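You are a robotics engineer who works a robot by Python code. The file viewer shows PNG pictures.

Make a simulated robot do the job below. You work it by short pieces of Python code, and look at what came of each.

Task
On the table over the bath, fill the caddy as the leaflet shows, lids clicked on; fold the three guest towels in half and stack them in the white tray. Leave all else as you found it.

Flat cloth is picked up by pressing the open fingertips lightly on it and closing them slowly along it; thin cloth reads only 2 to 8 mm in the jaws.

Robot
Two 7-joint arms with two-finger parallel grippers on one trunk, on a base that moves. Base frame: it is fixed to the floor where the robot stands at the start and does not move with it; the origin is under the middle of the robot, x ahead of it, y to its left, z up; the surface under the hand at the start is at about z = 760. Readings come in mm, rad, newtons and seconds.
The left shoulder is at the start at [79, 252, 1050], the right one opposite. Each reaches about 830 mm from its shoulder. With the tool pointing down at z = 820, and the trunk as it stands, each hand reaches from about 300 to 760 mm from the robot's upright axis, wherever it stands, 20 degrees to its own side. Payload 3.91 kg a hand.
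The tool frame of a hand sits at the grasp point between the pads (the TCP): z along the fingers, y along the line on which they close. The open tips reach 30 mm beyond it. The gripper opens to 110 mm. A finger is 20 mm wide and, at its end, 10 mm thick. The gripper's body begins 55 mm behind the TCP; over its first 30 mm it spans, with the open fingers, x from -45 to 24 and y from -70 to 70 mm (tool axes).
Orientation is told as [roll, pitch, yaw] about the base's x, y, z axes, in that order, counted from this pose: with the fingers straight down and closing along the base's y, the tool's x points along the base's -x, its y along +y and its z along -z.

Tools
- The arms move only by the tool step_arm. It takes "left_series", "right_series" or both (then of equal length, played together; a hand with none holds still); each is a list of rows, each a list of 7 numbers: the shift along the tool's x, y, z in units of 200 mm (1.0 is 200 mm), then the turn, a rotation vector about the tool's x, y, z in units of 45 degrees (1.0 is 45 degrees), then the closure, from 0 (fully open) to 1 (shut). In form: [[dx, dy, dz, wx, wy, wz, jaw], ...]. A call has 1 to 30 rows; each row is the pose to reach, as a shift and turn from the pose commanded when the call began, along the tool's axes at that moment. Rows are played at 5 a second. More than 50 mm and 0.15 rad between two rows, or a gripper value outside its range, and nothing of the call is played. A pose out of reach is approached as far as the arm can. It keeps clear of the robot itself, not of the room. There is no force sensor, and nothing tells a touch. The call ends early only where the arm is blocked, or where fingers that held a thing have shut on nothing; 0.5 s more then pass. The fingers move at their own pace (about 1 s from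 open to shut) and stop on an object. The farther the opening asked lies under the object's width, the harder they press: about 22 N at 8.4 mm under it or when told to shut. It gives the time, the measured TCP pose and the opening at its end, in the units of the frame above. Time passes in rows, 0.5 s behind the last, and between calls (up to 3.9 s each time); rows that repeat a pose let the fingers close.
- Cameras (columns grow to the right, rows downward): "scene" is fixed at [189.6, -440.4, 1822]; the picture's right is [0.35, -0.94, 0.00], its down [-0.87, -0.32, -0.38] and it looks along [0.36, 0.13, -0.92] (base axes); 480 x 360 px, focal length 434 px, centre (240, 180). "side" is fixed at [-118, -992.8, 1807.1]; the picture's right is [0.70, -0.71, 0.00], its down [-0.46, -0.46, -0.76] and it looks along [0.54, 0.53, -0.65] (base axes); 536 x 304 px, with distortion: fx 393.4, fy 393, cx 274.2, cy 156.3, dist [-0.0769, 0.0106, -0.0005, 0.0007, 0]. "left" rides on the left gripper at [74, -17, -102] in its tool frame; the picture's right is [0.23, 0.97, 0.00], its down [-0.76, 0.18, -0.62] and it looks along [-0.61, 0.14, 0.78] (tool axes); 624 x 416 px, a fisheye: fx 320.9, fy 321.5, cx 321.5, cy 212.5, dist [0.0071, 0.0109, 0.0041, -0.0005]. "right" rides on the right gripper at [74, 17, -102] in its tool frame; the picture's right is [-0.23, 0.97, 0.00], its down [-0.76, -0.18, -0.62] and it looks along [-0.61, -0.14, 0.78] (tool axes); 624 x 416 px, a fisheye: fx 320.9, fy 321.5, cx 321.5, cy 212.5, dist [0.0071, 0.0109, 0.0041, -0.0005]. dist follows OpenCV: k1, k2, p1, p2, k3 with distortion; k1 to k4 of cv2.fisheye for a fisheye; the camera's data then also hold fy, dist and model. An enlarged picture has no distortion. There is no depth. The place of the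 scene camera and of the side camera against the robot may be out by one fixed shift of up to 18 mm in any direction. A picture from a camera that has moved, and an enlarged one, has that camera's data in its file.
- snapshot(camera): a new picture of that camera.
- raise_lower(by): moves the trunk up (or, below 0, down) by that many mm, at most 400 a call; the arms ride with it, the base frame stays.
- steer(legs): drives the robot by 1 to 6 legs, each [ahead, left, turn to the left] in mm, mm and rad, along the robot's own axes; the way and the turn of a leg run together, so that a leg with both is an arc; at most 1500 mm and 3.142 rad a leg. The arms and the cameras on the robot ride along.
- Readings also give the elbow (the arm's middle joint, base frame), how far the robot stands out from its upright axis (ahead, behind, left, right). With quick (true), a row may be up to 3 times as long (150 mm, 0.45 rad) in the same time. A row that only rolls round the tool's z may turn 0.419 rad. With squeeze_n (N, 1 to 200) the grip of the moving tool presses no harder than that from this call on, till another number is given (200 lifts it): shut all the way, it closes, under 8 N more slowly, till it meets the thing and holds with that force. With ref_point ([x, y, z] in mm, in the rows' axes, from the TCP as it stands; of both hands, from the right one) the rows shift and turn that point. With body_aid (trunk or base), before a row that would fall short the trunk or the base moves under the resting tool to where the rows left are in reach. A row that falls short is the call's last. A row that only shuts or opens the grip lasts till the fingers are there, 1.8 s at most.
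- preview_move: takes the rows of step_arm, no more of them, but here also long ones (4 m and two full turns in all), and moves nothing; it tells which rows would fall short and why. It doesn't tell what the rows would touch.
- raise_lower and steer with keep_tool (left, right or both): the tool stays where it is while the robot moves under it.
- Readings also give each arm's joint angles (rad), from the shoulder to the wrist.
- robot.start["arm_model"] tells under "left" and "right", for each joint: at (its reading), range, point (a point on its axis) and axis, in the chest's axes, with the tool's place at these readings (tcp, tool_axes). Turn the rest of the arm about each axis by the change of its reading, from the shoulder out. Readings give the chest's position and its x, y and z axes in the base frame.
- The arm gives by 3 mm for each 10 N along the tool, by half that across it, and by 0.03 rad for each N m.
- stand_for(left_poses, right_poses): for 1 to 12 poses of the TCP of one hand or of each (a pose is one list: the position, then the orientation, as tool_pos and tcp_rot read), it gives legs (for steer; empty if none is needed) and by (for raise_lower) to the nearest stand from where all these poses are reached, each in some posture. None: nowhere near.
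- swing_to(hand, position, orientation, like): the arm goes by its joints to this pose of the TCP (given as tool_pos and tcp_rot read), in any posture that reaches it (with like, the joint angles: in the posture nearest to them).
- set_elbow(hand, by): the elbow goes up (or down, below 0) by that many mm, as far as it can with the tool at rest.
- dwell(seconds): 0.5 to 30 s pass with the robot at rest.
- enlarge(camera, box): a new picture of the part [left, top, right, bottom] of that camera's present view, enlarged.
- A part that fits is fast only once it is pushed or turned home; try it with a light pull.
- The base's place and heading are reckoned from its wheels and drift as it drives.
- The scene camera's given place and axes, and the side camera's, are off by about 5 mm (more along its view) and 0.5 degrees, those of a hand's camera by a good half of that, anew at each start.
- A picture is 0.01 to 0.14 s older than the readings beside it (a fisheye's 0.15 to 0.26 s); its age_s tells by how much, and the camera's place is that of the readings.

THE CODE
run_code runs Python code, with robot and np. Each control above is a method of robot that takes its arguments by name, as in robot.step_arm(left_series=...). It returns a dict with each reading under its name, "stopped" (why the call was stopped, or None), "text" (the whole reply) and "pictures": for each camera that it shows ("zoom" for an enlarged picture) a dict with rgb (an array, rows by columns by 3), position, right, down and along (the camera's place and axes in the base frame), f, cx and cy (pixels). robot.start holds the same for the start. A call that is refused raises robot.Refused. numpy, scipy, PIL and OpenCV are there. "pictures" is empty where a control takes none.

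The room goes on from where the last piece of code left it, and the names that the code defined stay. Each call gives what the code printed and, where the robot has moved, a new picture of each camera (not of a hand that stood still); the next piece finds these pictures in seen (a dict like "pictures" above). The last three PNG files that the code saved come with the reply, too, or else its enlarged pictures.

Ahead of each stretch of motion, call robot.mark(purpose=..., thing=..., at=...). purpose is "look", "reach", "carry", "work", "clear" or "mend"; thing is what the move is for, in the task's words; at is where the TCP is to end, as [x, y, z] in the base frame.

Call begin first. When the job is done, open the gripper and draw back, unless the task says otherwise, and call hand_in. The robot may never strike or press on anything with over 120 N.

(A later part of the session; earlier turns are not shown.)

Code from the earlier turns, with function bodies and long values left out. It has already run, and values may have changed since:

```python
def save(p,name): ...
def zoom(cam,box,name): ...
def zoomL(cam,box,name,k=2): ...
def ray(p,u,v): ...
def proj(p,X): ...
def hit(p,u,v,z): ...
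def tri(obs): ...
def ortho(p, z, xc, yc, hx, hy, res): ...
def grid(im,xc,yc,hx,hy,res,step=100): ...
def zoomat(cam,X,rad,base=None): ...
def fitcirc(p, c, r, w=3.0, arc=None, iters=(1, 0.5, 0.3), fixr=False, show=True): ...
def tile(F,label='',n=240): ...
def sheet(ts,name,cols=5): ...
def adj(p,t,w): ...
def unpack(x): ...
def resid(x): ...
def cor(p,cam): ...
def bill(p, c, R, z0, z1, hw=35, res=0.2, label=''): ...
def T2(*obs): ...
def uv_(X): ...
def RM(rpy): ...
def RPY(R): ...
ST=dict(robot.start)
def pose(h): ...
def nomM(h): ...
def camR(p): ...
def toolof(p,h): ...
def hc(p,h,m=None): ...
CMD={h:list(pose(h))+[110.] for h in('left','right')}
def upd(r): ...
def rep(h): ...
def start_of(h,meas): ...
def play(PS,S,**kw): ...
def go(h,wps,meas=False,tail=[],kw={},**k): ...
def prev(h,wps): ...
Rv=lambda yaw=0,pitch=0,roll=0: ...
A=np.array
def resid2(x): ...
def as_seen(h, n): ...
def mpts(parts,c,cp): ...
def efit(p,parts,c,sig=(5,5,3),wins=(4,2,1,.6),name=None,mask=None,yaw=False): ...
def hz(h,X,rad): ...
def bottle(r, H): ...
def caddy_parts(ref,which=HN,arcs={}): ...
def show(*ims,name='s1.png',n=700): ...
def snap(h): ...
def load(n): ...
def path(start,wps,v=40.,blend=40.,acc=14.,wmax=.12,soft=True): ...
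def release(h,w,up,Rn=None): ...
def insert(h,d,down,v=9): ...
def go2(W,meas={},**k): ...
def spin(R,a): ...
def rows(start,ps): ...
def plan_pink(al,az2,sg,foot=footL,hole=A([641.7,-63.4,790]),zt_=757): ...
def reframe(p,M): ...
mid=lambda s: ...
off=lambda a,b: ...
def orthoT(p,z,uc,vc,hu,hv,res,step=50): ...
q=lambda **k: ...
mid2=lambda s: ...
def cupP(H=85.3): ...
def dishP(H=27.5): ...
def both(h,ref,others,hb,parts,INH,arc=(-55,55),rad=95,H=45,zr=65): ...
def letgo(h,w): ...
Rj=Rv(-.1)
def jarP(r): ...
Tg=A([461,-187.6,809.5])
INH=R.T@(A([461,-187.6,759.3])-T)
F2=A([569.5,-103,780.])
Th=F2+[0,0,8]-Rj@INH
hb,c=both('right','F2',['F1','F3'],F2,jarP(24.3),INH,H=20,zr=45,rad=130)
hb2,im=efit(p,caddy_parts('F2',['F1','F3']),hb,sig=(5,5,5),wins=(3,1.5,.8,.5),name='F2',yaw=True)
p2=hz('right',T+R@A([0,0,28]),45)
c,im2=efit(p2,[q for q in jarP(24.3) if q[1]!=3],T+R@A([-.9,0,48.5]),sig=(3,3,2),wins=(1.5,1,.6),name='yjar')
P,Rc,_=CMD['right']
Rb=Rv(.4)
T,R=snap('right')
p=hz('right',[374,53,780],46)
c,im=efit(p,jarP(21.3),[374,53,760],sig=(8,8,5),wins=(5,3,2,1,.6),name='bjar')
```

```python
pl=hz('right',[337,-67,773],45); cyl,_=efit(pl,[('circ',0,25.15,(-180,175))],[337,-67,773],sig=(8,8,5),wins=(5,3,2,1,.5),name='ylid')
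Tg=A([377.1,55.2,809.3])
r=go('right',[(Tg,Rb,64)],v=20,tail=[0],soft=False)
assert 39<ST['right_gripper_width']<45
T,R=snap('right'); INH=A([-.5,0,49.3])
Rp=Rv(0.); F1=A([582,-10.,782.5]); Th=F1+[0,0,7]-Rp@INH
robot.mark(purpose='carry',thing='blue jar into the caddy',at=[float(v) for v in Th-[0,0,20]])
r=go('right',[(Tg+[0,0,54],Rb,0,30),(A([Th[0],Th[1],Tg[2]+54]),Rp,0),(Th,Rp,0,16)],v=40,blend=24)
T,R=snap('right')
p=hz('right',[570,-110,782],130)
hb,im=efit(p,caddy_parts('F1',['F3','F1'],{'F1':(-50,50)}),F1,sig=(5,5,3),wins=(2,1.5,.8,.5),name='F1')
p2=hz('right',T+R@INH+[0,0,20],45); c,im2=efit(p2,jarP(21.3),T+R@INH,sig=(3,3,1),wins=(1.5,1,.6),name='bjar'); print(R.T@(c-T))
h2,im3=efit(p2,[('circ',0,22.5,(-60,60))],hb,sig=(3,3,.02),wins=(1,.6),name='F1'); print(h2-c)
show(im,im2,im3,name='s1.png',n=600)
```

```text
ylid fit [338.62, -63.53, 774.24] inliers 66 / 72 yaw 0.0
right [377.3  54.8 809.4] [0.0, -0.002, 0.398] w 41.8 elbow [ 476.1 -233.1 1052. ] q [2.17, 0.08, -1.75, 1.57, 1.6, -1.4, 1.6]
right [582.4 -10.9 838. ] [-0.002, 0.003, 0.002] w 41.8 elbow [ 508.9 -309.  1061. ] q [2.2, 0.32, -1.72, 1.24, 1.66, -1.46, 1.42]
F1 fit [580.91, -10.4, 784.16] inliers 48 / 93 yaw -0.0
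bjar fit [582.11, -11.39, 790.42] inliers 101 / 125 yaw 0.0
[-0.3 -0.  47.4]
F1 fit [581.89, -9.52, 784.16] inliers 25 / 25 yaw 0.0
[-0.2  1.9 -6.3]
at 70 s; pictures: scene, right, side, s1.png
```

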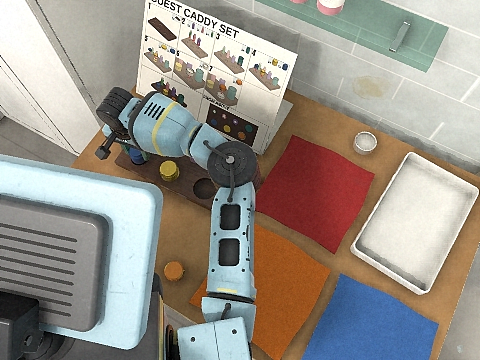

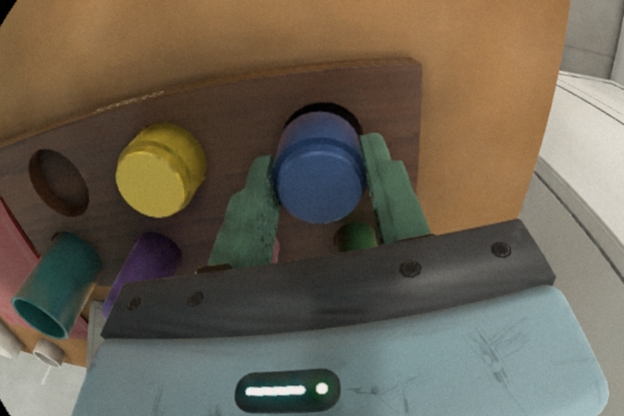

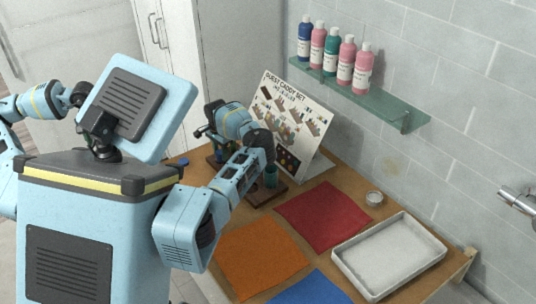

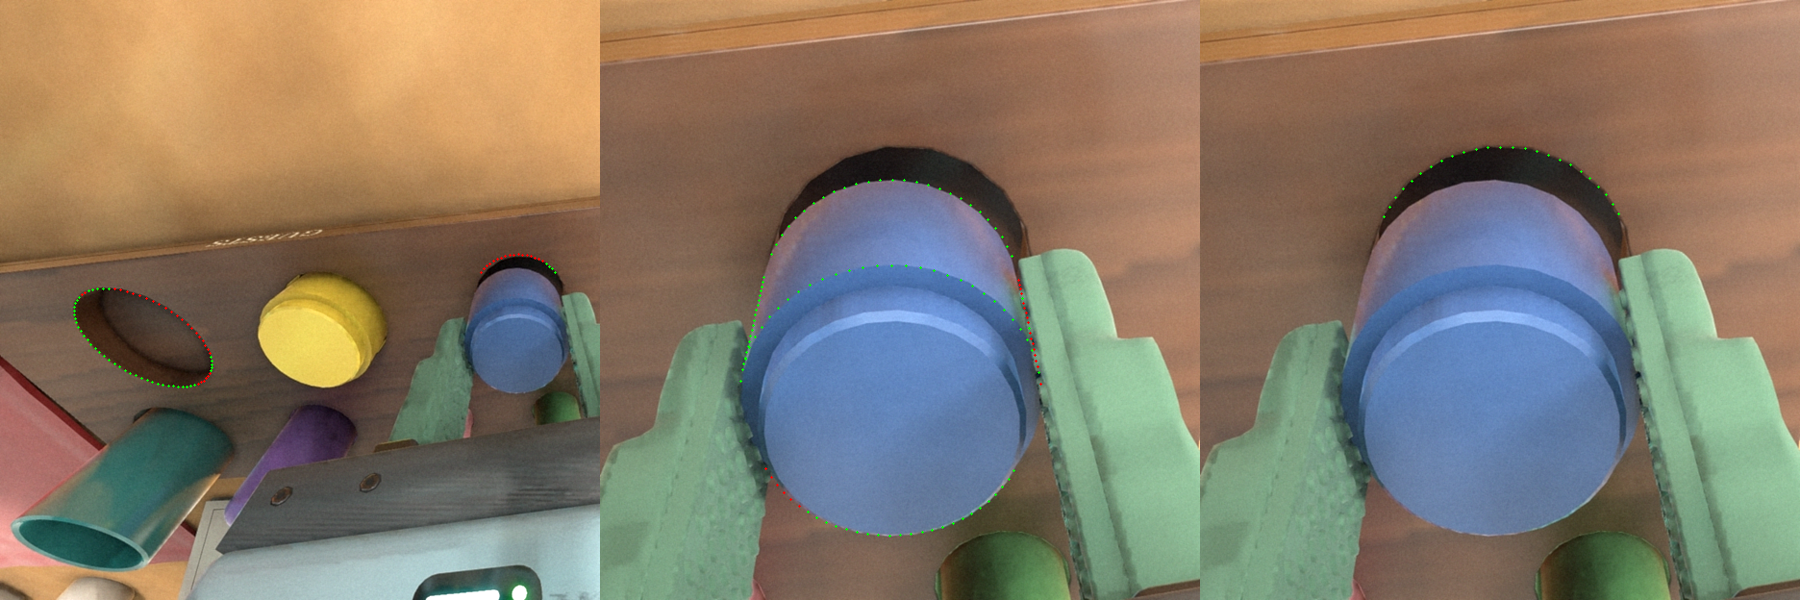

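```python
insert('right',[0,1.9],20)
short=ST['right_tool_pos'][2]-CMD['right'][0][2]
assert short<4.5
robot.mark(purpose='clear',thing='blue jar',at=[582,-9,860])
letgo('right',64)
robot.mark(purpose='reach',thing='blue lid',at=[480,110,792])
P,Rc,_=CMD['right']; Rb=Rv(.3)
r=go('right',[(P+[0,0,46],Rc,64),(A([480.5,110,864.]),Rb,68),(A([480.5,110,822.]),Rb,68,22)],v=40,blend=24)
def lidP(r): return [('circ',13.3,r,(-180,175)),('circ',.3,r,(-60,60))]
T,R=snap('right'); p=hz('right',[480,110,768],42)
c,im=efit(p,lidP(22.1),[480.5,110,760],sig=(8,8,5),wins=(5,3,2,1,.6),name='blid'); show(im,name='s2.png')
```

```text
right [581.8  -8.6 819.3] [0.0, 0.002, 0.002] w 41.8 elbow [ 508.  -305.1 1050.2] q [2.16, 0.31, -1.73, 1.23, 1.64, -1.43, 1.42]
short of aim [ 0.3 -0.5  0.5]
right [581.9  -8.8 818.5] [0.0, 0.002, 0.002] w 63.7 elbow [ 507.9 -305.  1049.2] q [2.16, 0.31, -1.73, 1.23, 1.64, -1.43, 1.42]
right [481.2 109.7 821.9] [0.0, 0.0, 0.297] w 66.7 elbow [ 451.1 -196.2 1047.1] q [2.15, -0.06, -1.72, 1.0, 1.66, -1.45, 1.27]
blid fit [481.29, 108.01, 762.63] inliers 96 / 97 yaw 0.0
at 74 s; pictures: scene, right, side, s2.png
```

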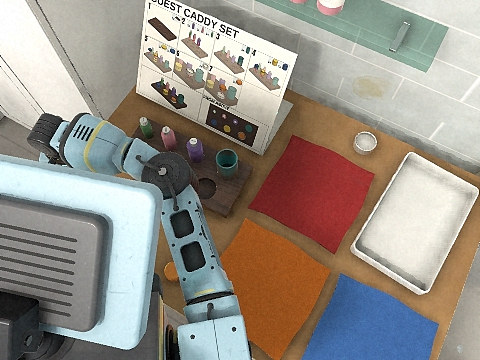

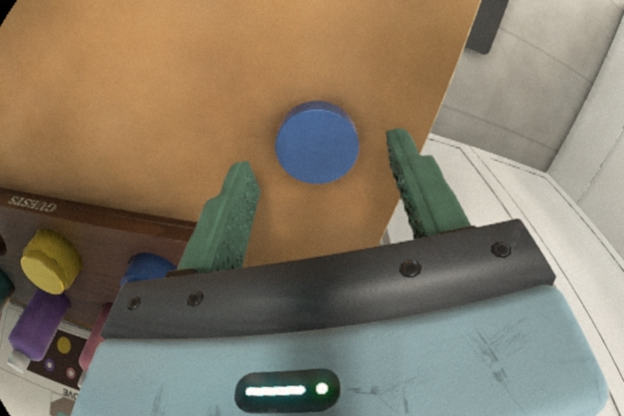

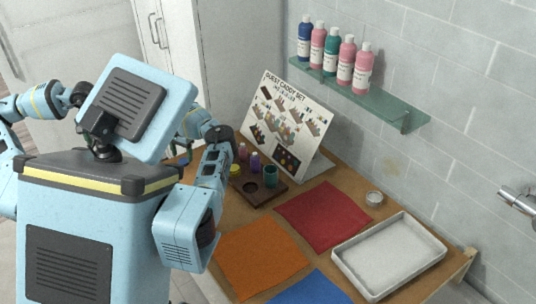

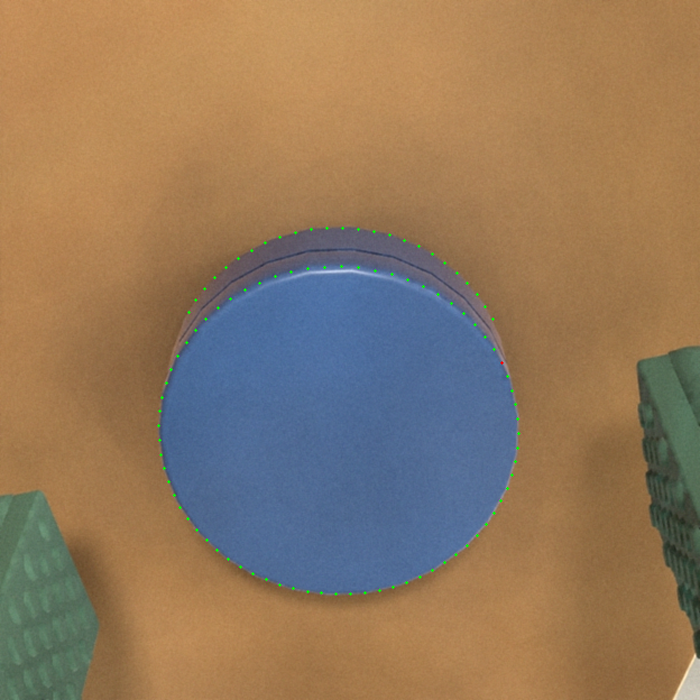

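```python
Tg=A([481.3,108,795.])
r=go('right',[(Tg,Rb,64)],v=16,tail=[0],soft=False)
assert 41<ST['right_gripper_width']<47
INH=A([-.3,0,32.])
J=A([581.8,-9.2,771.]); Th=J+[0,0,41+9]-Rp@INH
robot.mark(purpose='carry',thing='blue lid onto the blue jar',at=[float(v) for v in Th-[0,0,17]])
r=go('right',[(Tg+[0,0,78],Rb,0,34),(A([Th[0],Th[1],Tg[2]+78]),Rp,0),(Th,Rp,0,14)],v=40,blend=22)
def lidjar(rl,rj,INH,J):
    T,R=snap('right'); p2=hz('right',T+R@INH-[0,0,4],42)
    c,im=efit(p2,[('circ',13.3,rl,(-70,70)),('circ',13.3,rl,(120,240)),('circ',.3,rl,(-60,60))],T+R@INH,sig=(3,3,2),wins=(1.5,1,.6),name='lid'); print('in hand',R.T@(c-T))
    j,im2=efit(p2,[('circ',33,rj,(-70,70))],J,sig=(3,3,.5),wins=(1.2,.8,.5),name='jar shoulder'); print('jar - lid',j-c)
    show(im,im2,name='s1.png',n=800); return c,j
c,j=lidjar(22.1,21.3,INH,J)
```

```text
right [481.5 107.4 795.4] [0.0, -0.002, 0.297] w 43.8 elbow [ 451.  -196.  1031.8] q [2.11, -0.06, -1.74, 1.0, 1.62, -1.41, 1.27]
right [581.9  -9.8 852.4] [0.002, 0.0, 0.0] w 43.8 elbow [ 508.1 -309.  1069.1] q [2.22, 0.32, -1.72, 1.24, 1.68, -1.47, 1.43]
lid fit [580.84, -9.88, 822.08] inliers 60 / 79 yaw 0.0
in hand [ 0.6  0.3 30. ]
jar shoulder fit [581.51, -9.36, 771.05] inliers 27 / 29 yaw 0.0
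jar - lid [  0.7   0.5 -51. ]
at 79 s; pictures: scene, right, side, s1.png
```

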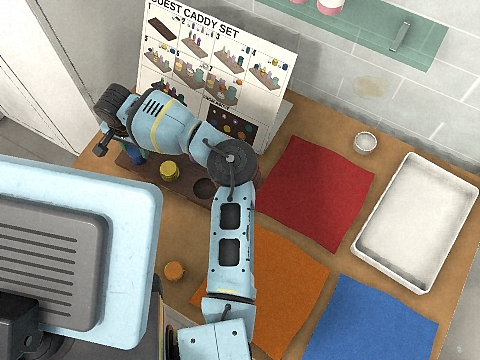

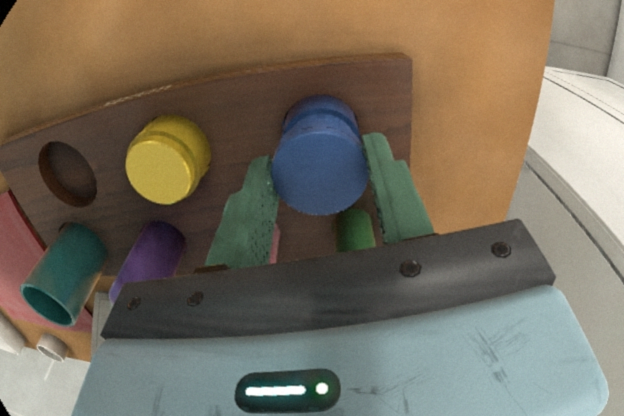

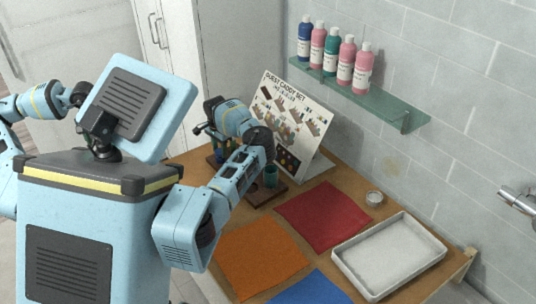

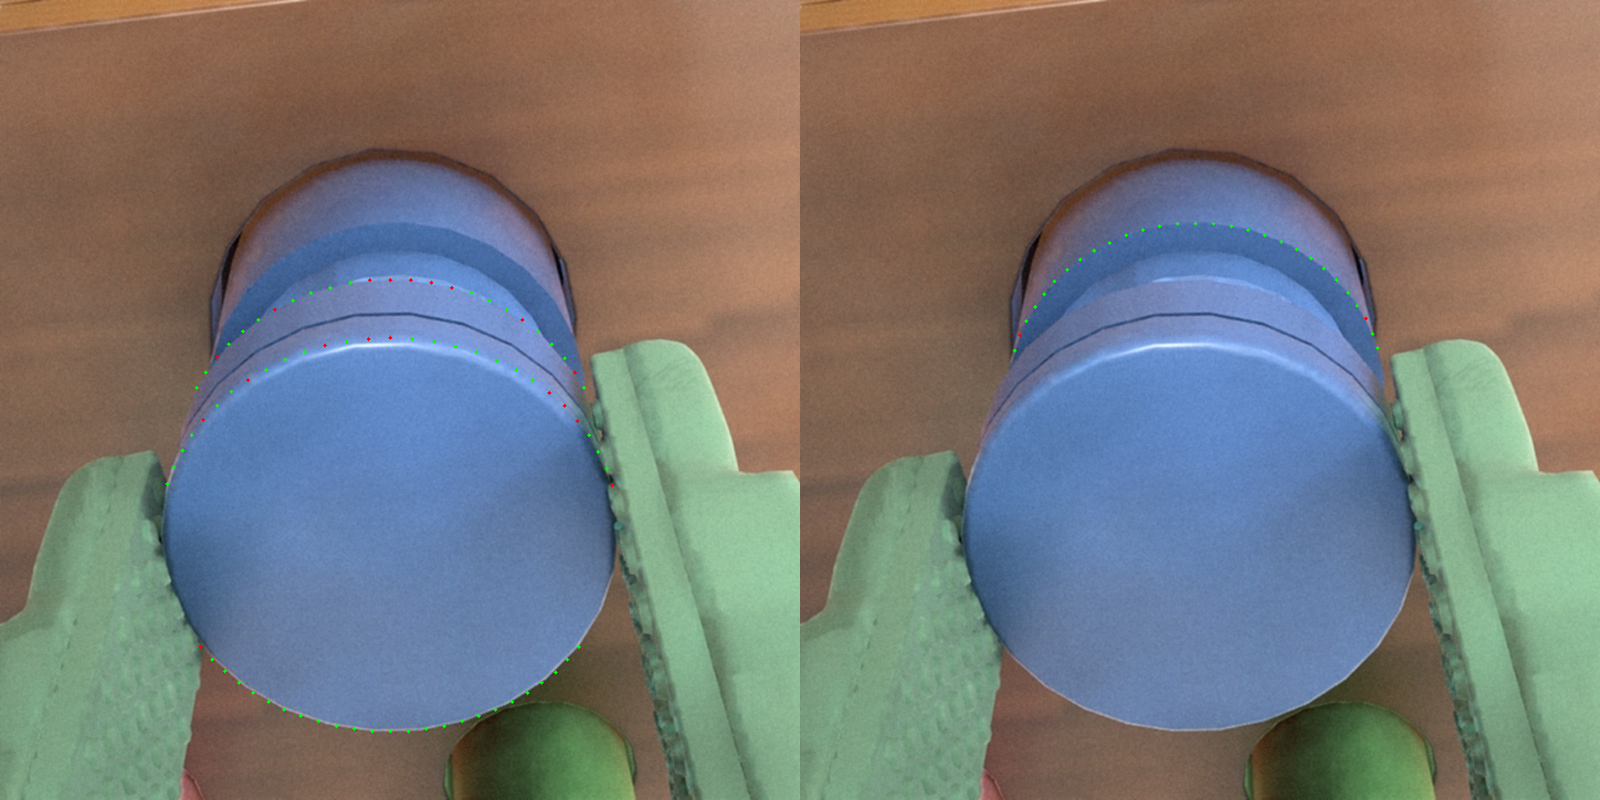

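```python
robot.mark(purpose='work',thing='press the blue lid on',at=[582,-9,835])
P,Rc,w=CMD['right']; P=P+[.3,.5,0]
r=go('right',[(A([P[0],P[1],847]),Rc,0,6),(A([P[0],P[1],825.5]),Rc,0,5)],v=6,blend=1,soft=False)
print(np.array(ST['right_tool_pos'])-CMD['right'][0])
c,j=lidjar(22.1,21.3,A([.6,.3,30]),j)
```

```text
right [582.   -8.7 834.1] [0.003, -0.004, 0.0] w 44.2 elbow [ 508.  -307.1 1057.9] q [2.18, 0.32, -1.72, 1.23, 1.65, -1.45, 1.42]
[0.2 0.  8.6]
lid fit [581.01, -8.85, 804.41] inliers 61 / 79 yaw 0.0
in hand [ 0.5  0.2 29.4]
jar shoulder fit [578.64, -8.26, 775.45] inliers 24 / 29 yaw 0.0
jar - lid [ -2.4   0.6 -29. ]
at 81 s; pictures: scene, right, side, s1.png
```

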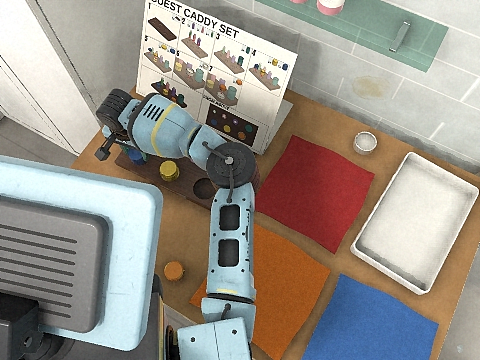

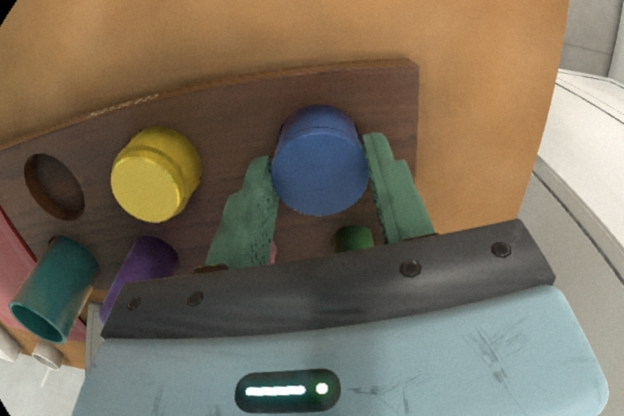

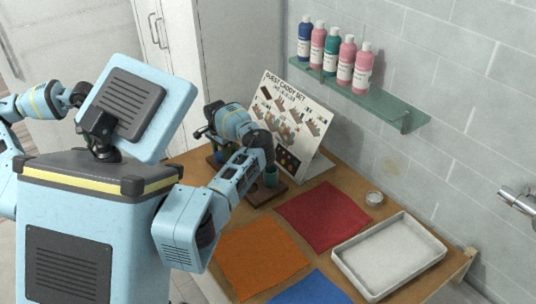

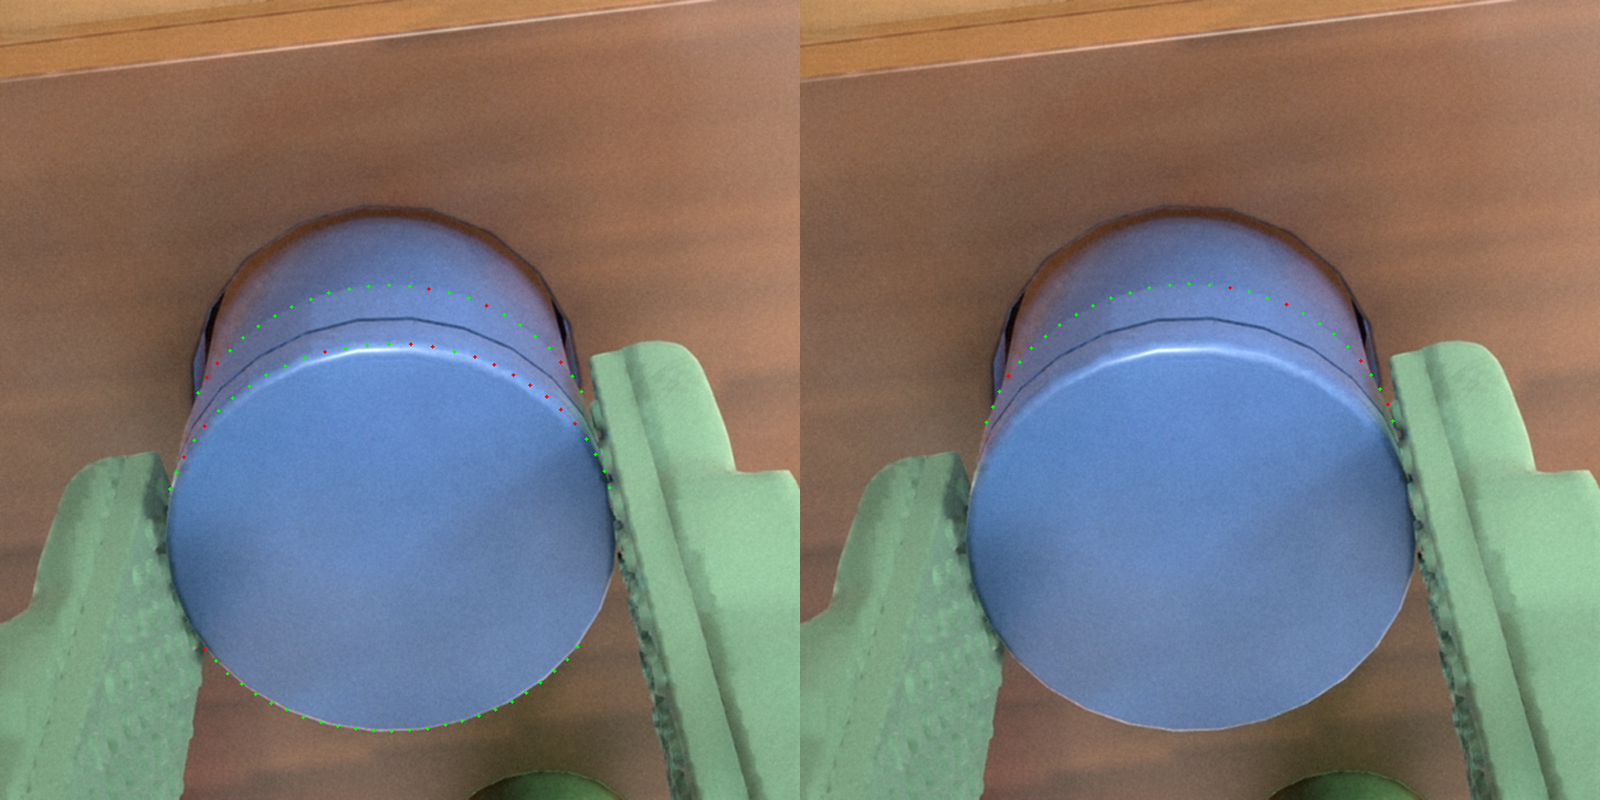

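```python
robot.mark(purpose='work',thing='try the blue lid with a light pull',at=[582,-9,841])
P,Rc,w=CMD['right']
r=go('right',[(A([P[0],P[1],841.]),Rc,0)],v=8)
c,j=lidjar(22.1,21.3,A([.6,.3,30]),j)
ps=zoomat('side',[577,-5,800],30); pr=hz('right',c,30); show(ps['rgb'],np.clip(pr['rgb']*1.5,0,255).astype(np.uint8),name='s2.png',n=600)
```

```text
right [581.9  -9.3 840.8] [0.002, 0.0, 0.0] w 43.8 elbow [ 508.  -308.1 1061. ] q [2.19, 0.32, -1.71, 1.24, 1.66, -1.46, 1.43]
lid fit [577.07, -8.59, 818.35] inliers 46 / 79 yaw 0.0
in hand [ 4.5  1.1 22.1]
jar shoulder fit [576.56, -8.05, 775.29] inliers 16 / 29 yaw 0.0
jar - lid [ -0.5   0.5 -43.1]
at 82 s; pictures: scene, right, side, s1.png, s2.png
```

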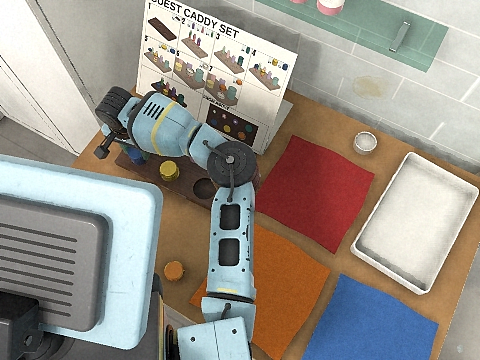

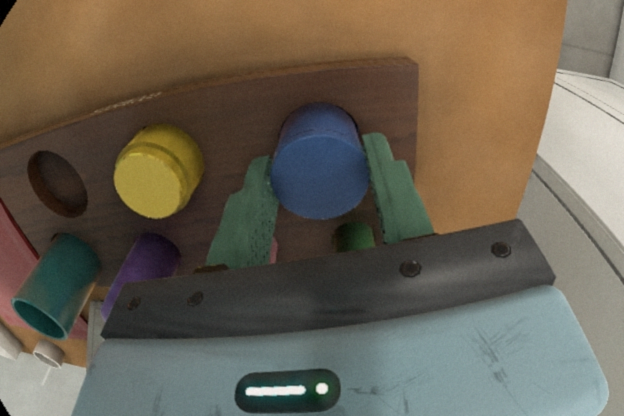

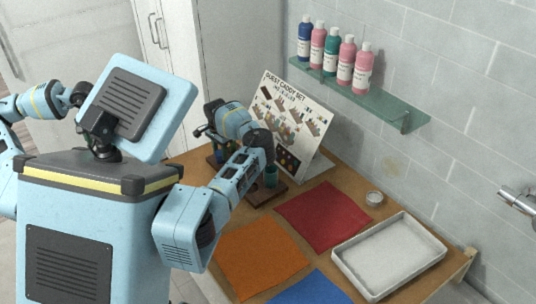

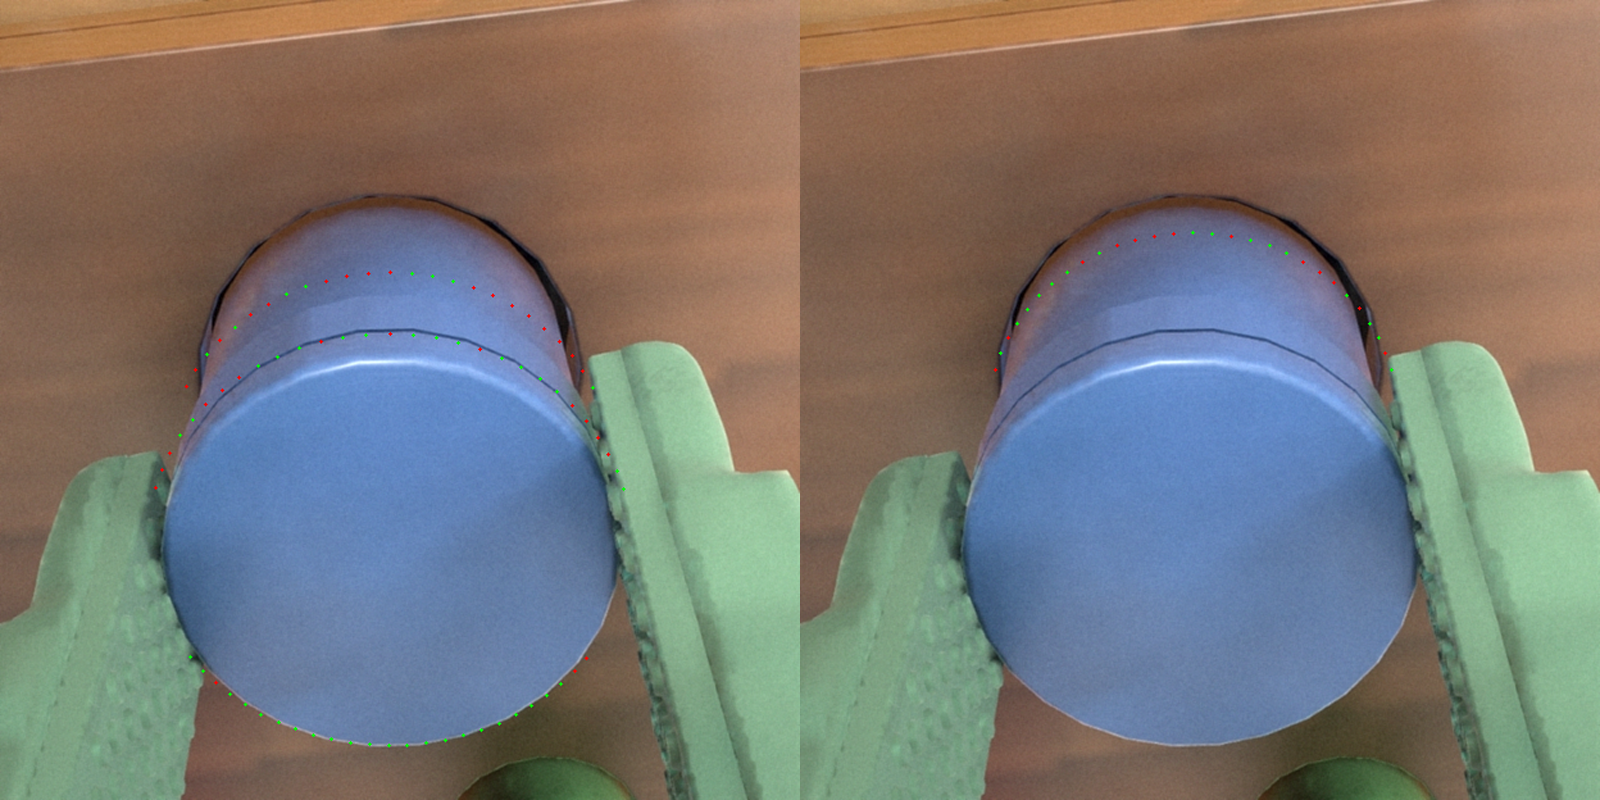

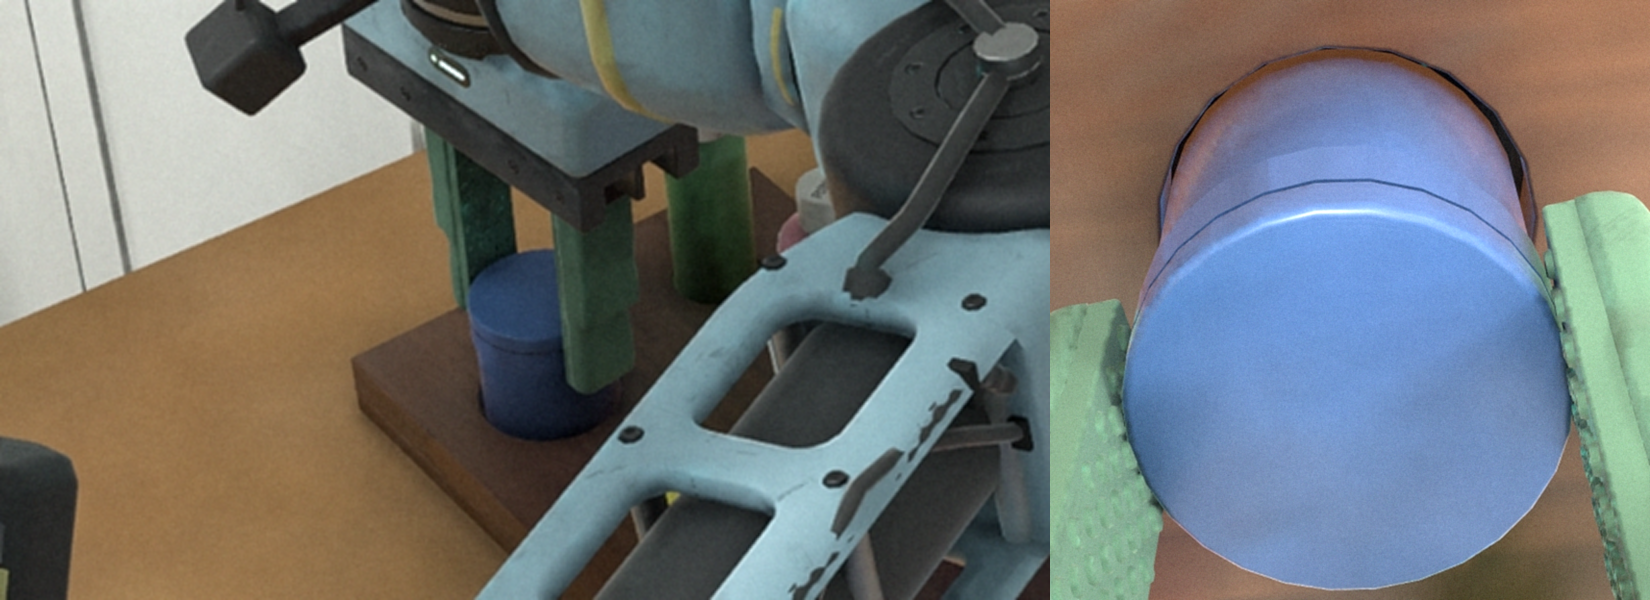

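```python
robot.mark(purpose='carry',thing='blue jar back down in its hole',at=[582,-9,832])
P,Rc,w=CMD['right']
r=go('right',[(A([P[0],P[1],830.5]),Rc,0)],v=7,soft=False)
robot.mark(purpose='clear',thing='blue lid',at=[582,-9,870])
letgo('right',66)
robot.mark(purpose='reach',thing='yellow lid',at=[338,-64,793])
P,Rc,_=CMD['right']; Rb=Rv(.3)
r=go('right',[(P+[0,0,44],Rc,66),(A([338,-64,874.]),Rb,74),(A([338,-64,820.]),Rb,74,24)],v=42,blend=28)
T,R=snap('right'); p=hz('right',[338,-64,768],45)
c,im=efit(p,lidP(25.15),[338,-64,760],sig=(8,8,5),wins=(4,2,1,.6),name='ylid'); show(im,name='s2.png')
```

```text
right [582.1  -9.3 834.1] [0.003, -0.003, 0.0] w 43.8 elbow [ 507.8 -308.  1056.8] q [2.18, 0.32, -1.72, 1.24, 1.64, -1.45, 1.43]
right [582.5  -9.2 833.1] [0.0, 0.005, -0.002] w 65.9 elbow [ 508.  -306.9 1055.9] q [2.18, 0.32, -1.71, 1.23, 1.65, -1.46, 1.42]
right [338.3 -64.3 820.3] [-0.002, 0.004, 0.3] w 74.9 elbow [ 510.  -314.9 1066.2] q [2.21, 0.34, -1.76, 2.1, 1.54, -1.39, 1.97]
ylid fit [338.05, -63.56, 760.41] inliers 87 / 97 yaw 0.0
at 86 s; pictures: scene, right, side, s2.png
```

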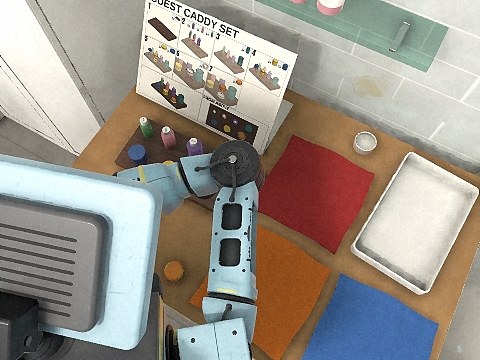

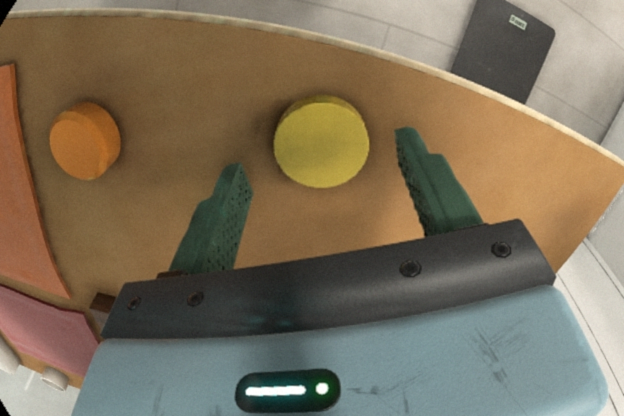

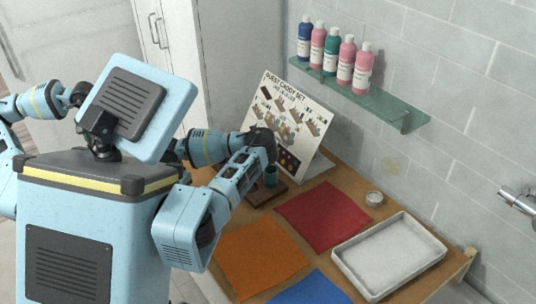

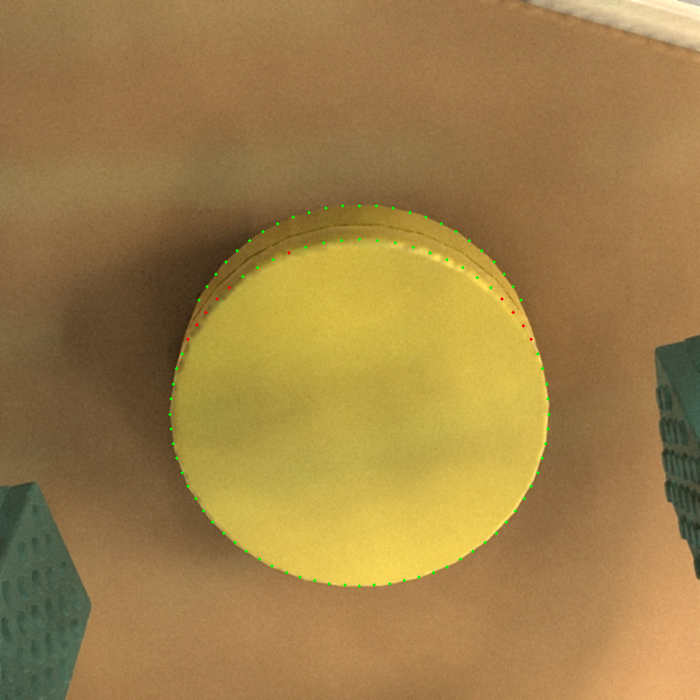

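```python
pS=hz('right',[336,-213,772],42)
cs,ims=efit(pS,[('circ',21.5,20,(-180,175)),('circ',3,23,(-60,60))],[336,-213,761],sig=(8,8,5),wins=(4,2,1,.6),name='soap')
Tg=A([338.1,-63.6,793.5])
r=go('right',[(Tg,Rb,70)],v=16,tail=[0],soft=False)
assert 47<ST['right_gripper_width']<53
INH=A([0,0,31.])
J=A([569.7,-104.1,769.7]); Th=J+[0,0,41+9]-Rj@INH
robot.mark(purpose='carry',thing='yellow lid onto the yellow jar',at=[float(v) for v in Th-[0,0,17]])
r=go('right',[(Tg+[0,0,78],Rb,0,34),(A([Th[0],Th[1],Tg[2]+78]),Rj,0),(Th,Rj,0,14)],v=42,blend=24)
c,j=lidjar(25.15,24.3,INH,J)
show(ims,name='s2.png',n=500)
```

```text
soap fit [335.13, -208.09, 765.53] inliers 54 / 97 yaw 0.0
right [338.5 -63.9 793.1] [-0.004, 0.002, 0.302] w 49.8 elbow [ 509.2 -312.  1048.1] q [2.16, 0.33, -1.8, 2.08, 1.48, -1.37, 1.97]
right [ 570.3 -104.4  850.4] [-0.004, 0.002, -0.098] w 49.8 elbow [ 520.8 -407.  1073.1] q [2.24, 0.62, -1.74, 1.62, 1.65, -1.46, 1.6]
lid fit [569.31, -104.7, 818.24] inliers 55 / 79 yaw 0.0
in hand [ 0.3  0.2 31.9]
jar shoulder fit [569.86, -104.32, 769.86] inliers 25 / 29 yaw 0.0
jar - lid [  0.6   0.4 -48.4]
at 91 s; pictures: scene, right, side, s1.png, s2.png
```

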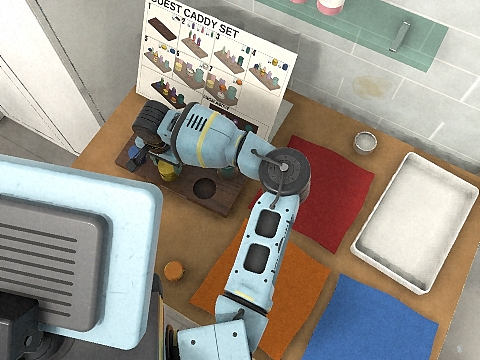

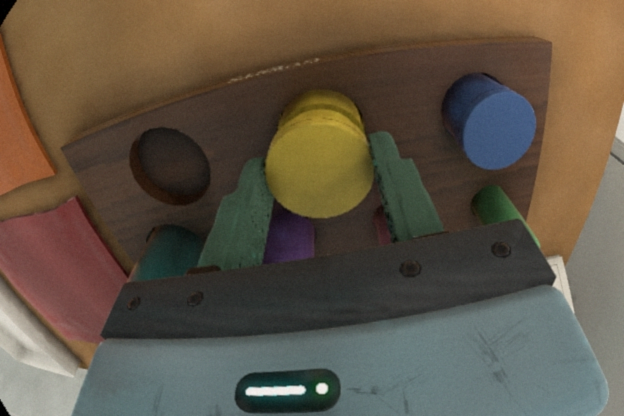

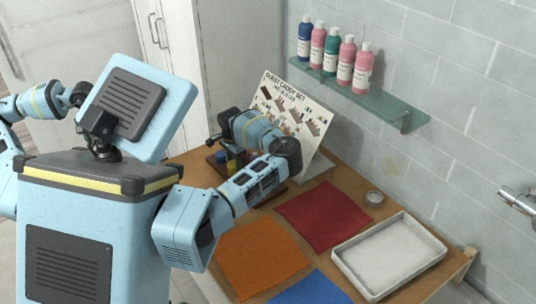

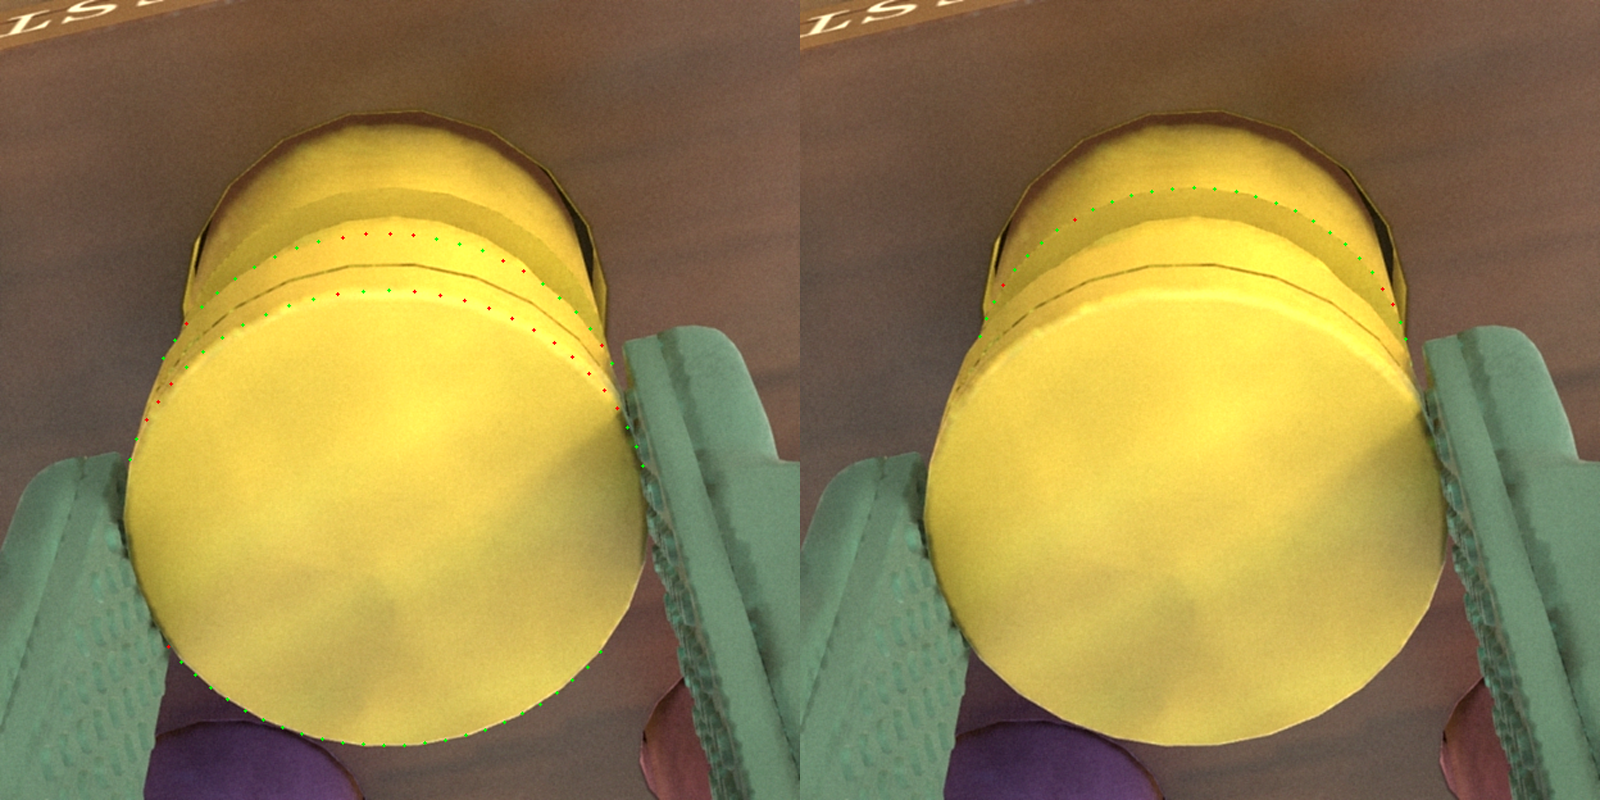

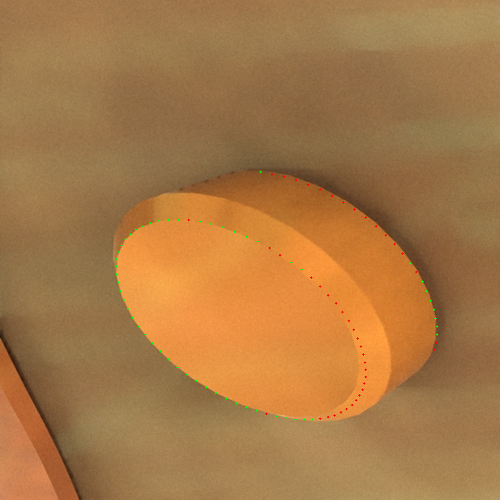

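```python
robot.mark(purpose='work',thing='press the yellow lid on',at=[570,-104,835])
P,Rc,w=CMD['right']; P=P+[.5,.4,0]
r=go('right',[(A([P[0],P[1],846]),Rc,0,6),(A([P[0],P[1],825.5]),Rc,0,5)],v=6,blend=1,soft=False)
zs=ST['right_tool_pos'][2]; print(np.array(ST['right_tool_pos'])-CMD['right'][0])
T,R=snap('right'); pa=hz('right',T+R@A([0,0,30]),42)
if zs<837.5:
    robot.mark(purpose='work',thing='try the yellow lid with a light pull',at=[570,-104,842])
    r=go('right',[(A([P[0],P[1],zs+7]),Rc,0)],v=8)
T,R=snap('right'); pb=hz('right',T+R@A([0,0,30]),42)
ps=zoomat('side',[564,-99,800],30)
show(*[np.clip(q['rgb']*1.3,0,255).astype(np.uint8) for q in(pa,pb)],name='s1.png',n=800); show(ps['rgb'],name='s2.png',n=500)
```

```text
right [ 570.5 -103.8  835. ] [0.0, -0.002, -0.096] w 49.9 elbow [ 521.  -405.  1064.2] q [2.21, 0.61, -1.74, 1.61, 1.62, -1.44, 1.6]
[ 0.3 -0.1  9.5]
right [ 570.5 -103.9  841.6] [-0.003, 0.002, -0.098] w 49.8 elbow [ 521.  -406.2 1066.9] q [2.22, 0.62, -1.73, 1.62, 1.63, -1.46, 1.6]
at 93 s; pictures: scene, right, side, s1.png, s2.png
```

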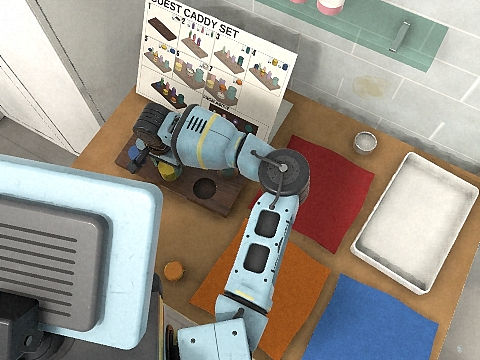

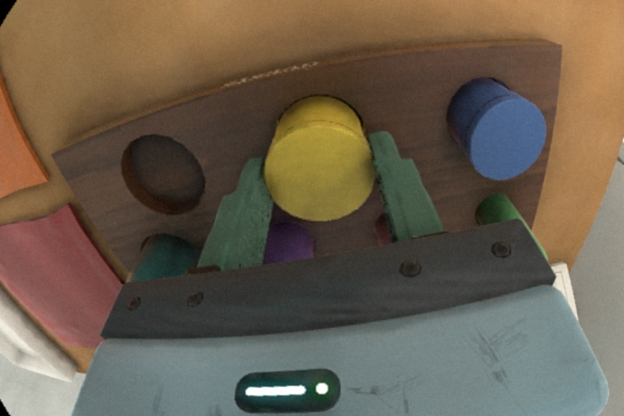

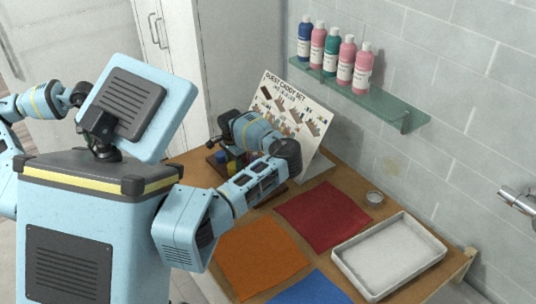

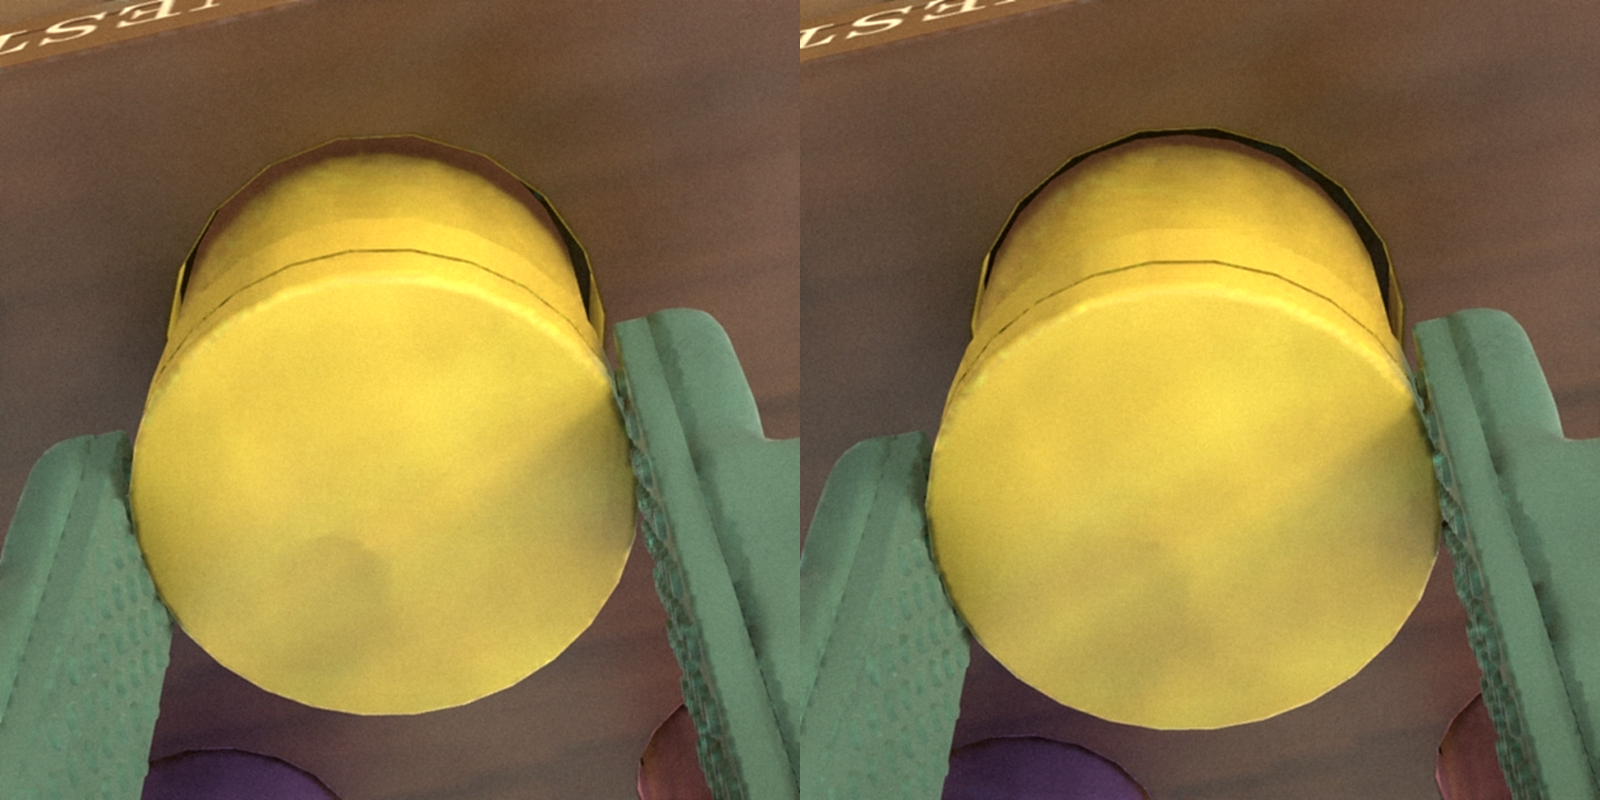

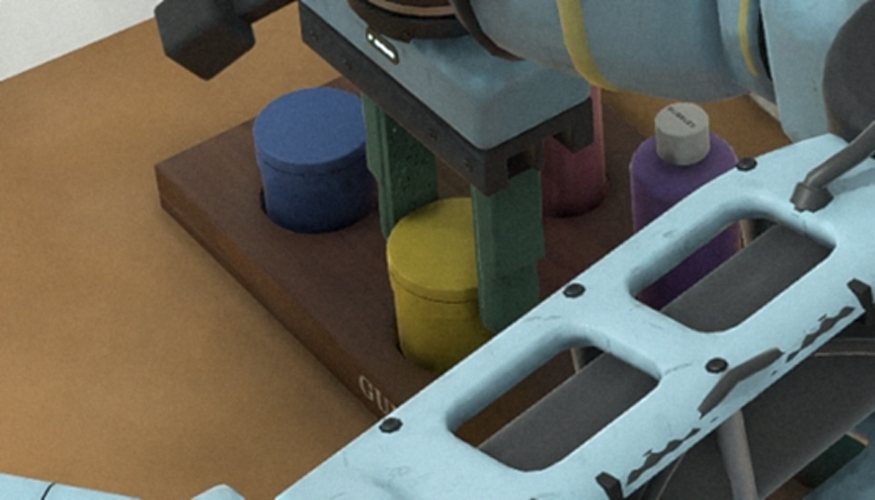

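```python
robot.mark(purpose='carry',thing='yellow jar back down in its hole',at=[570,-104,835])
P,Rc,w=CMD['right']
r=go('right',[(A([P[0],P[1],833.]),Rc,0)],v=7,soft=False)
robot.mark(purpose='clear',thing='yellow lid',at=[560,-104,890])
letgo('right',72)
robot.mark(purpose='reach',thing='white soap dish',at=[820,-572,810])
P,Rc,_=CMD['right']; Rd=Rv(-.15,-.33); fd=A([np.cos(-.15),np.sin(-.15),0])
D=A([827.1,-572.2,763.2]); Tg=D-7.5*fd+[0,0,16+31.6]
W=[(P+[-6,0,72],Rc,72),(A([590,-380,915.]),Rv(-.12,-.2),80),(Tg+[-25,0,70],Rd,84),(Tg+[-5,0,32],Rd,84,20)]
prev('right',W+[(Tg,Rd,80)])
r=go('right',W,v=44,blend=60)
T,R=snap('right'); p=hz('right',D+[0,0,14],48)
c,im=efit(p,dishP(),D,sig=(8,8,5),wins=(4,2,1,.6),name='dish'); show(im,name='s1.png')
```

```text
right [ 570.6 -104.   835.4] [-0.002, 0.0, -0.098] w 49.8 elbow [ 521.  -405.2 1065.9] q [2.22, 0.61, -1.75, 1.62, 1.63, -1.43, 1.6]
right [ 570.5 -104.   834.4] [-0.002, 0.0, -0.098] w 71.8 elbow [ 521.  -406.  1066.1] q [2.22, 0.62, -1.75, 1.62, 1.63, -1.43, 1.61]
every row is in reach
right [ 814.9 -571.5  842.1] [-0.001, -0.327, -0.152] w 84.8 elbow [ 451.1 -607.  1052.1] q [2.22, 1.27, -1.78, 1.01, 1.53, -1.16, 0.44]
dish fit [826.18, -572.98, 761.81] inliers 122 / 125 yaw 0.0
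at 99 s; pictures: scene, right, side, s1.png
```

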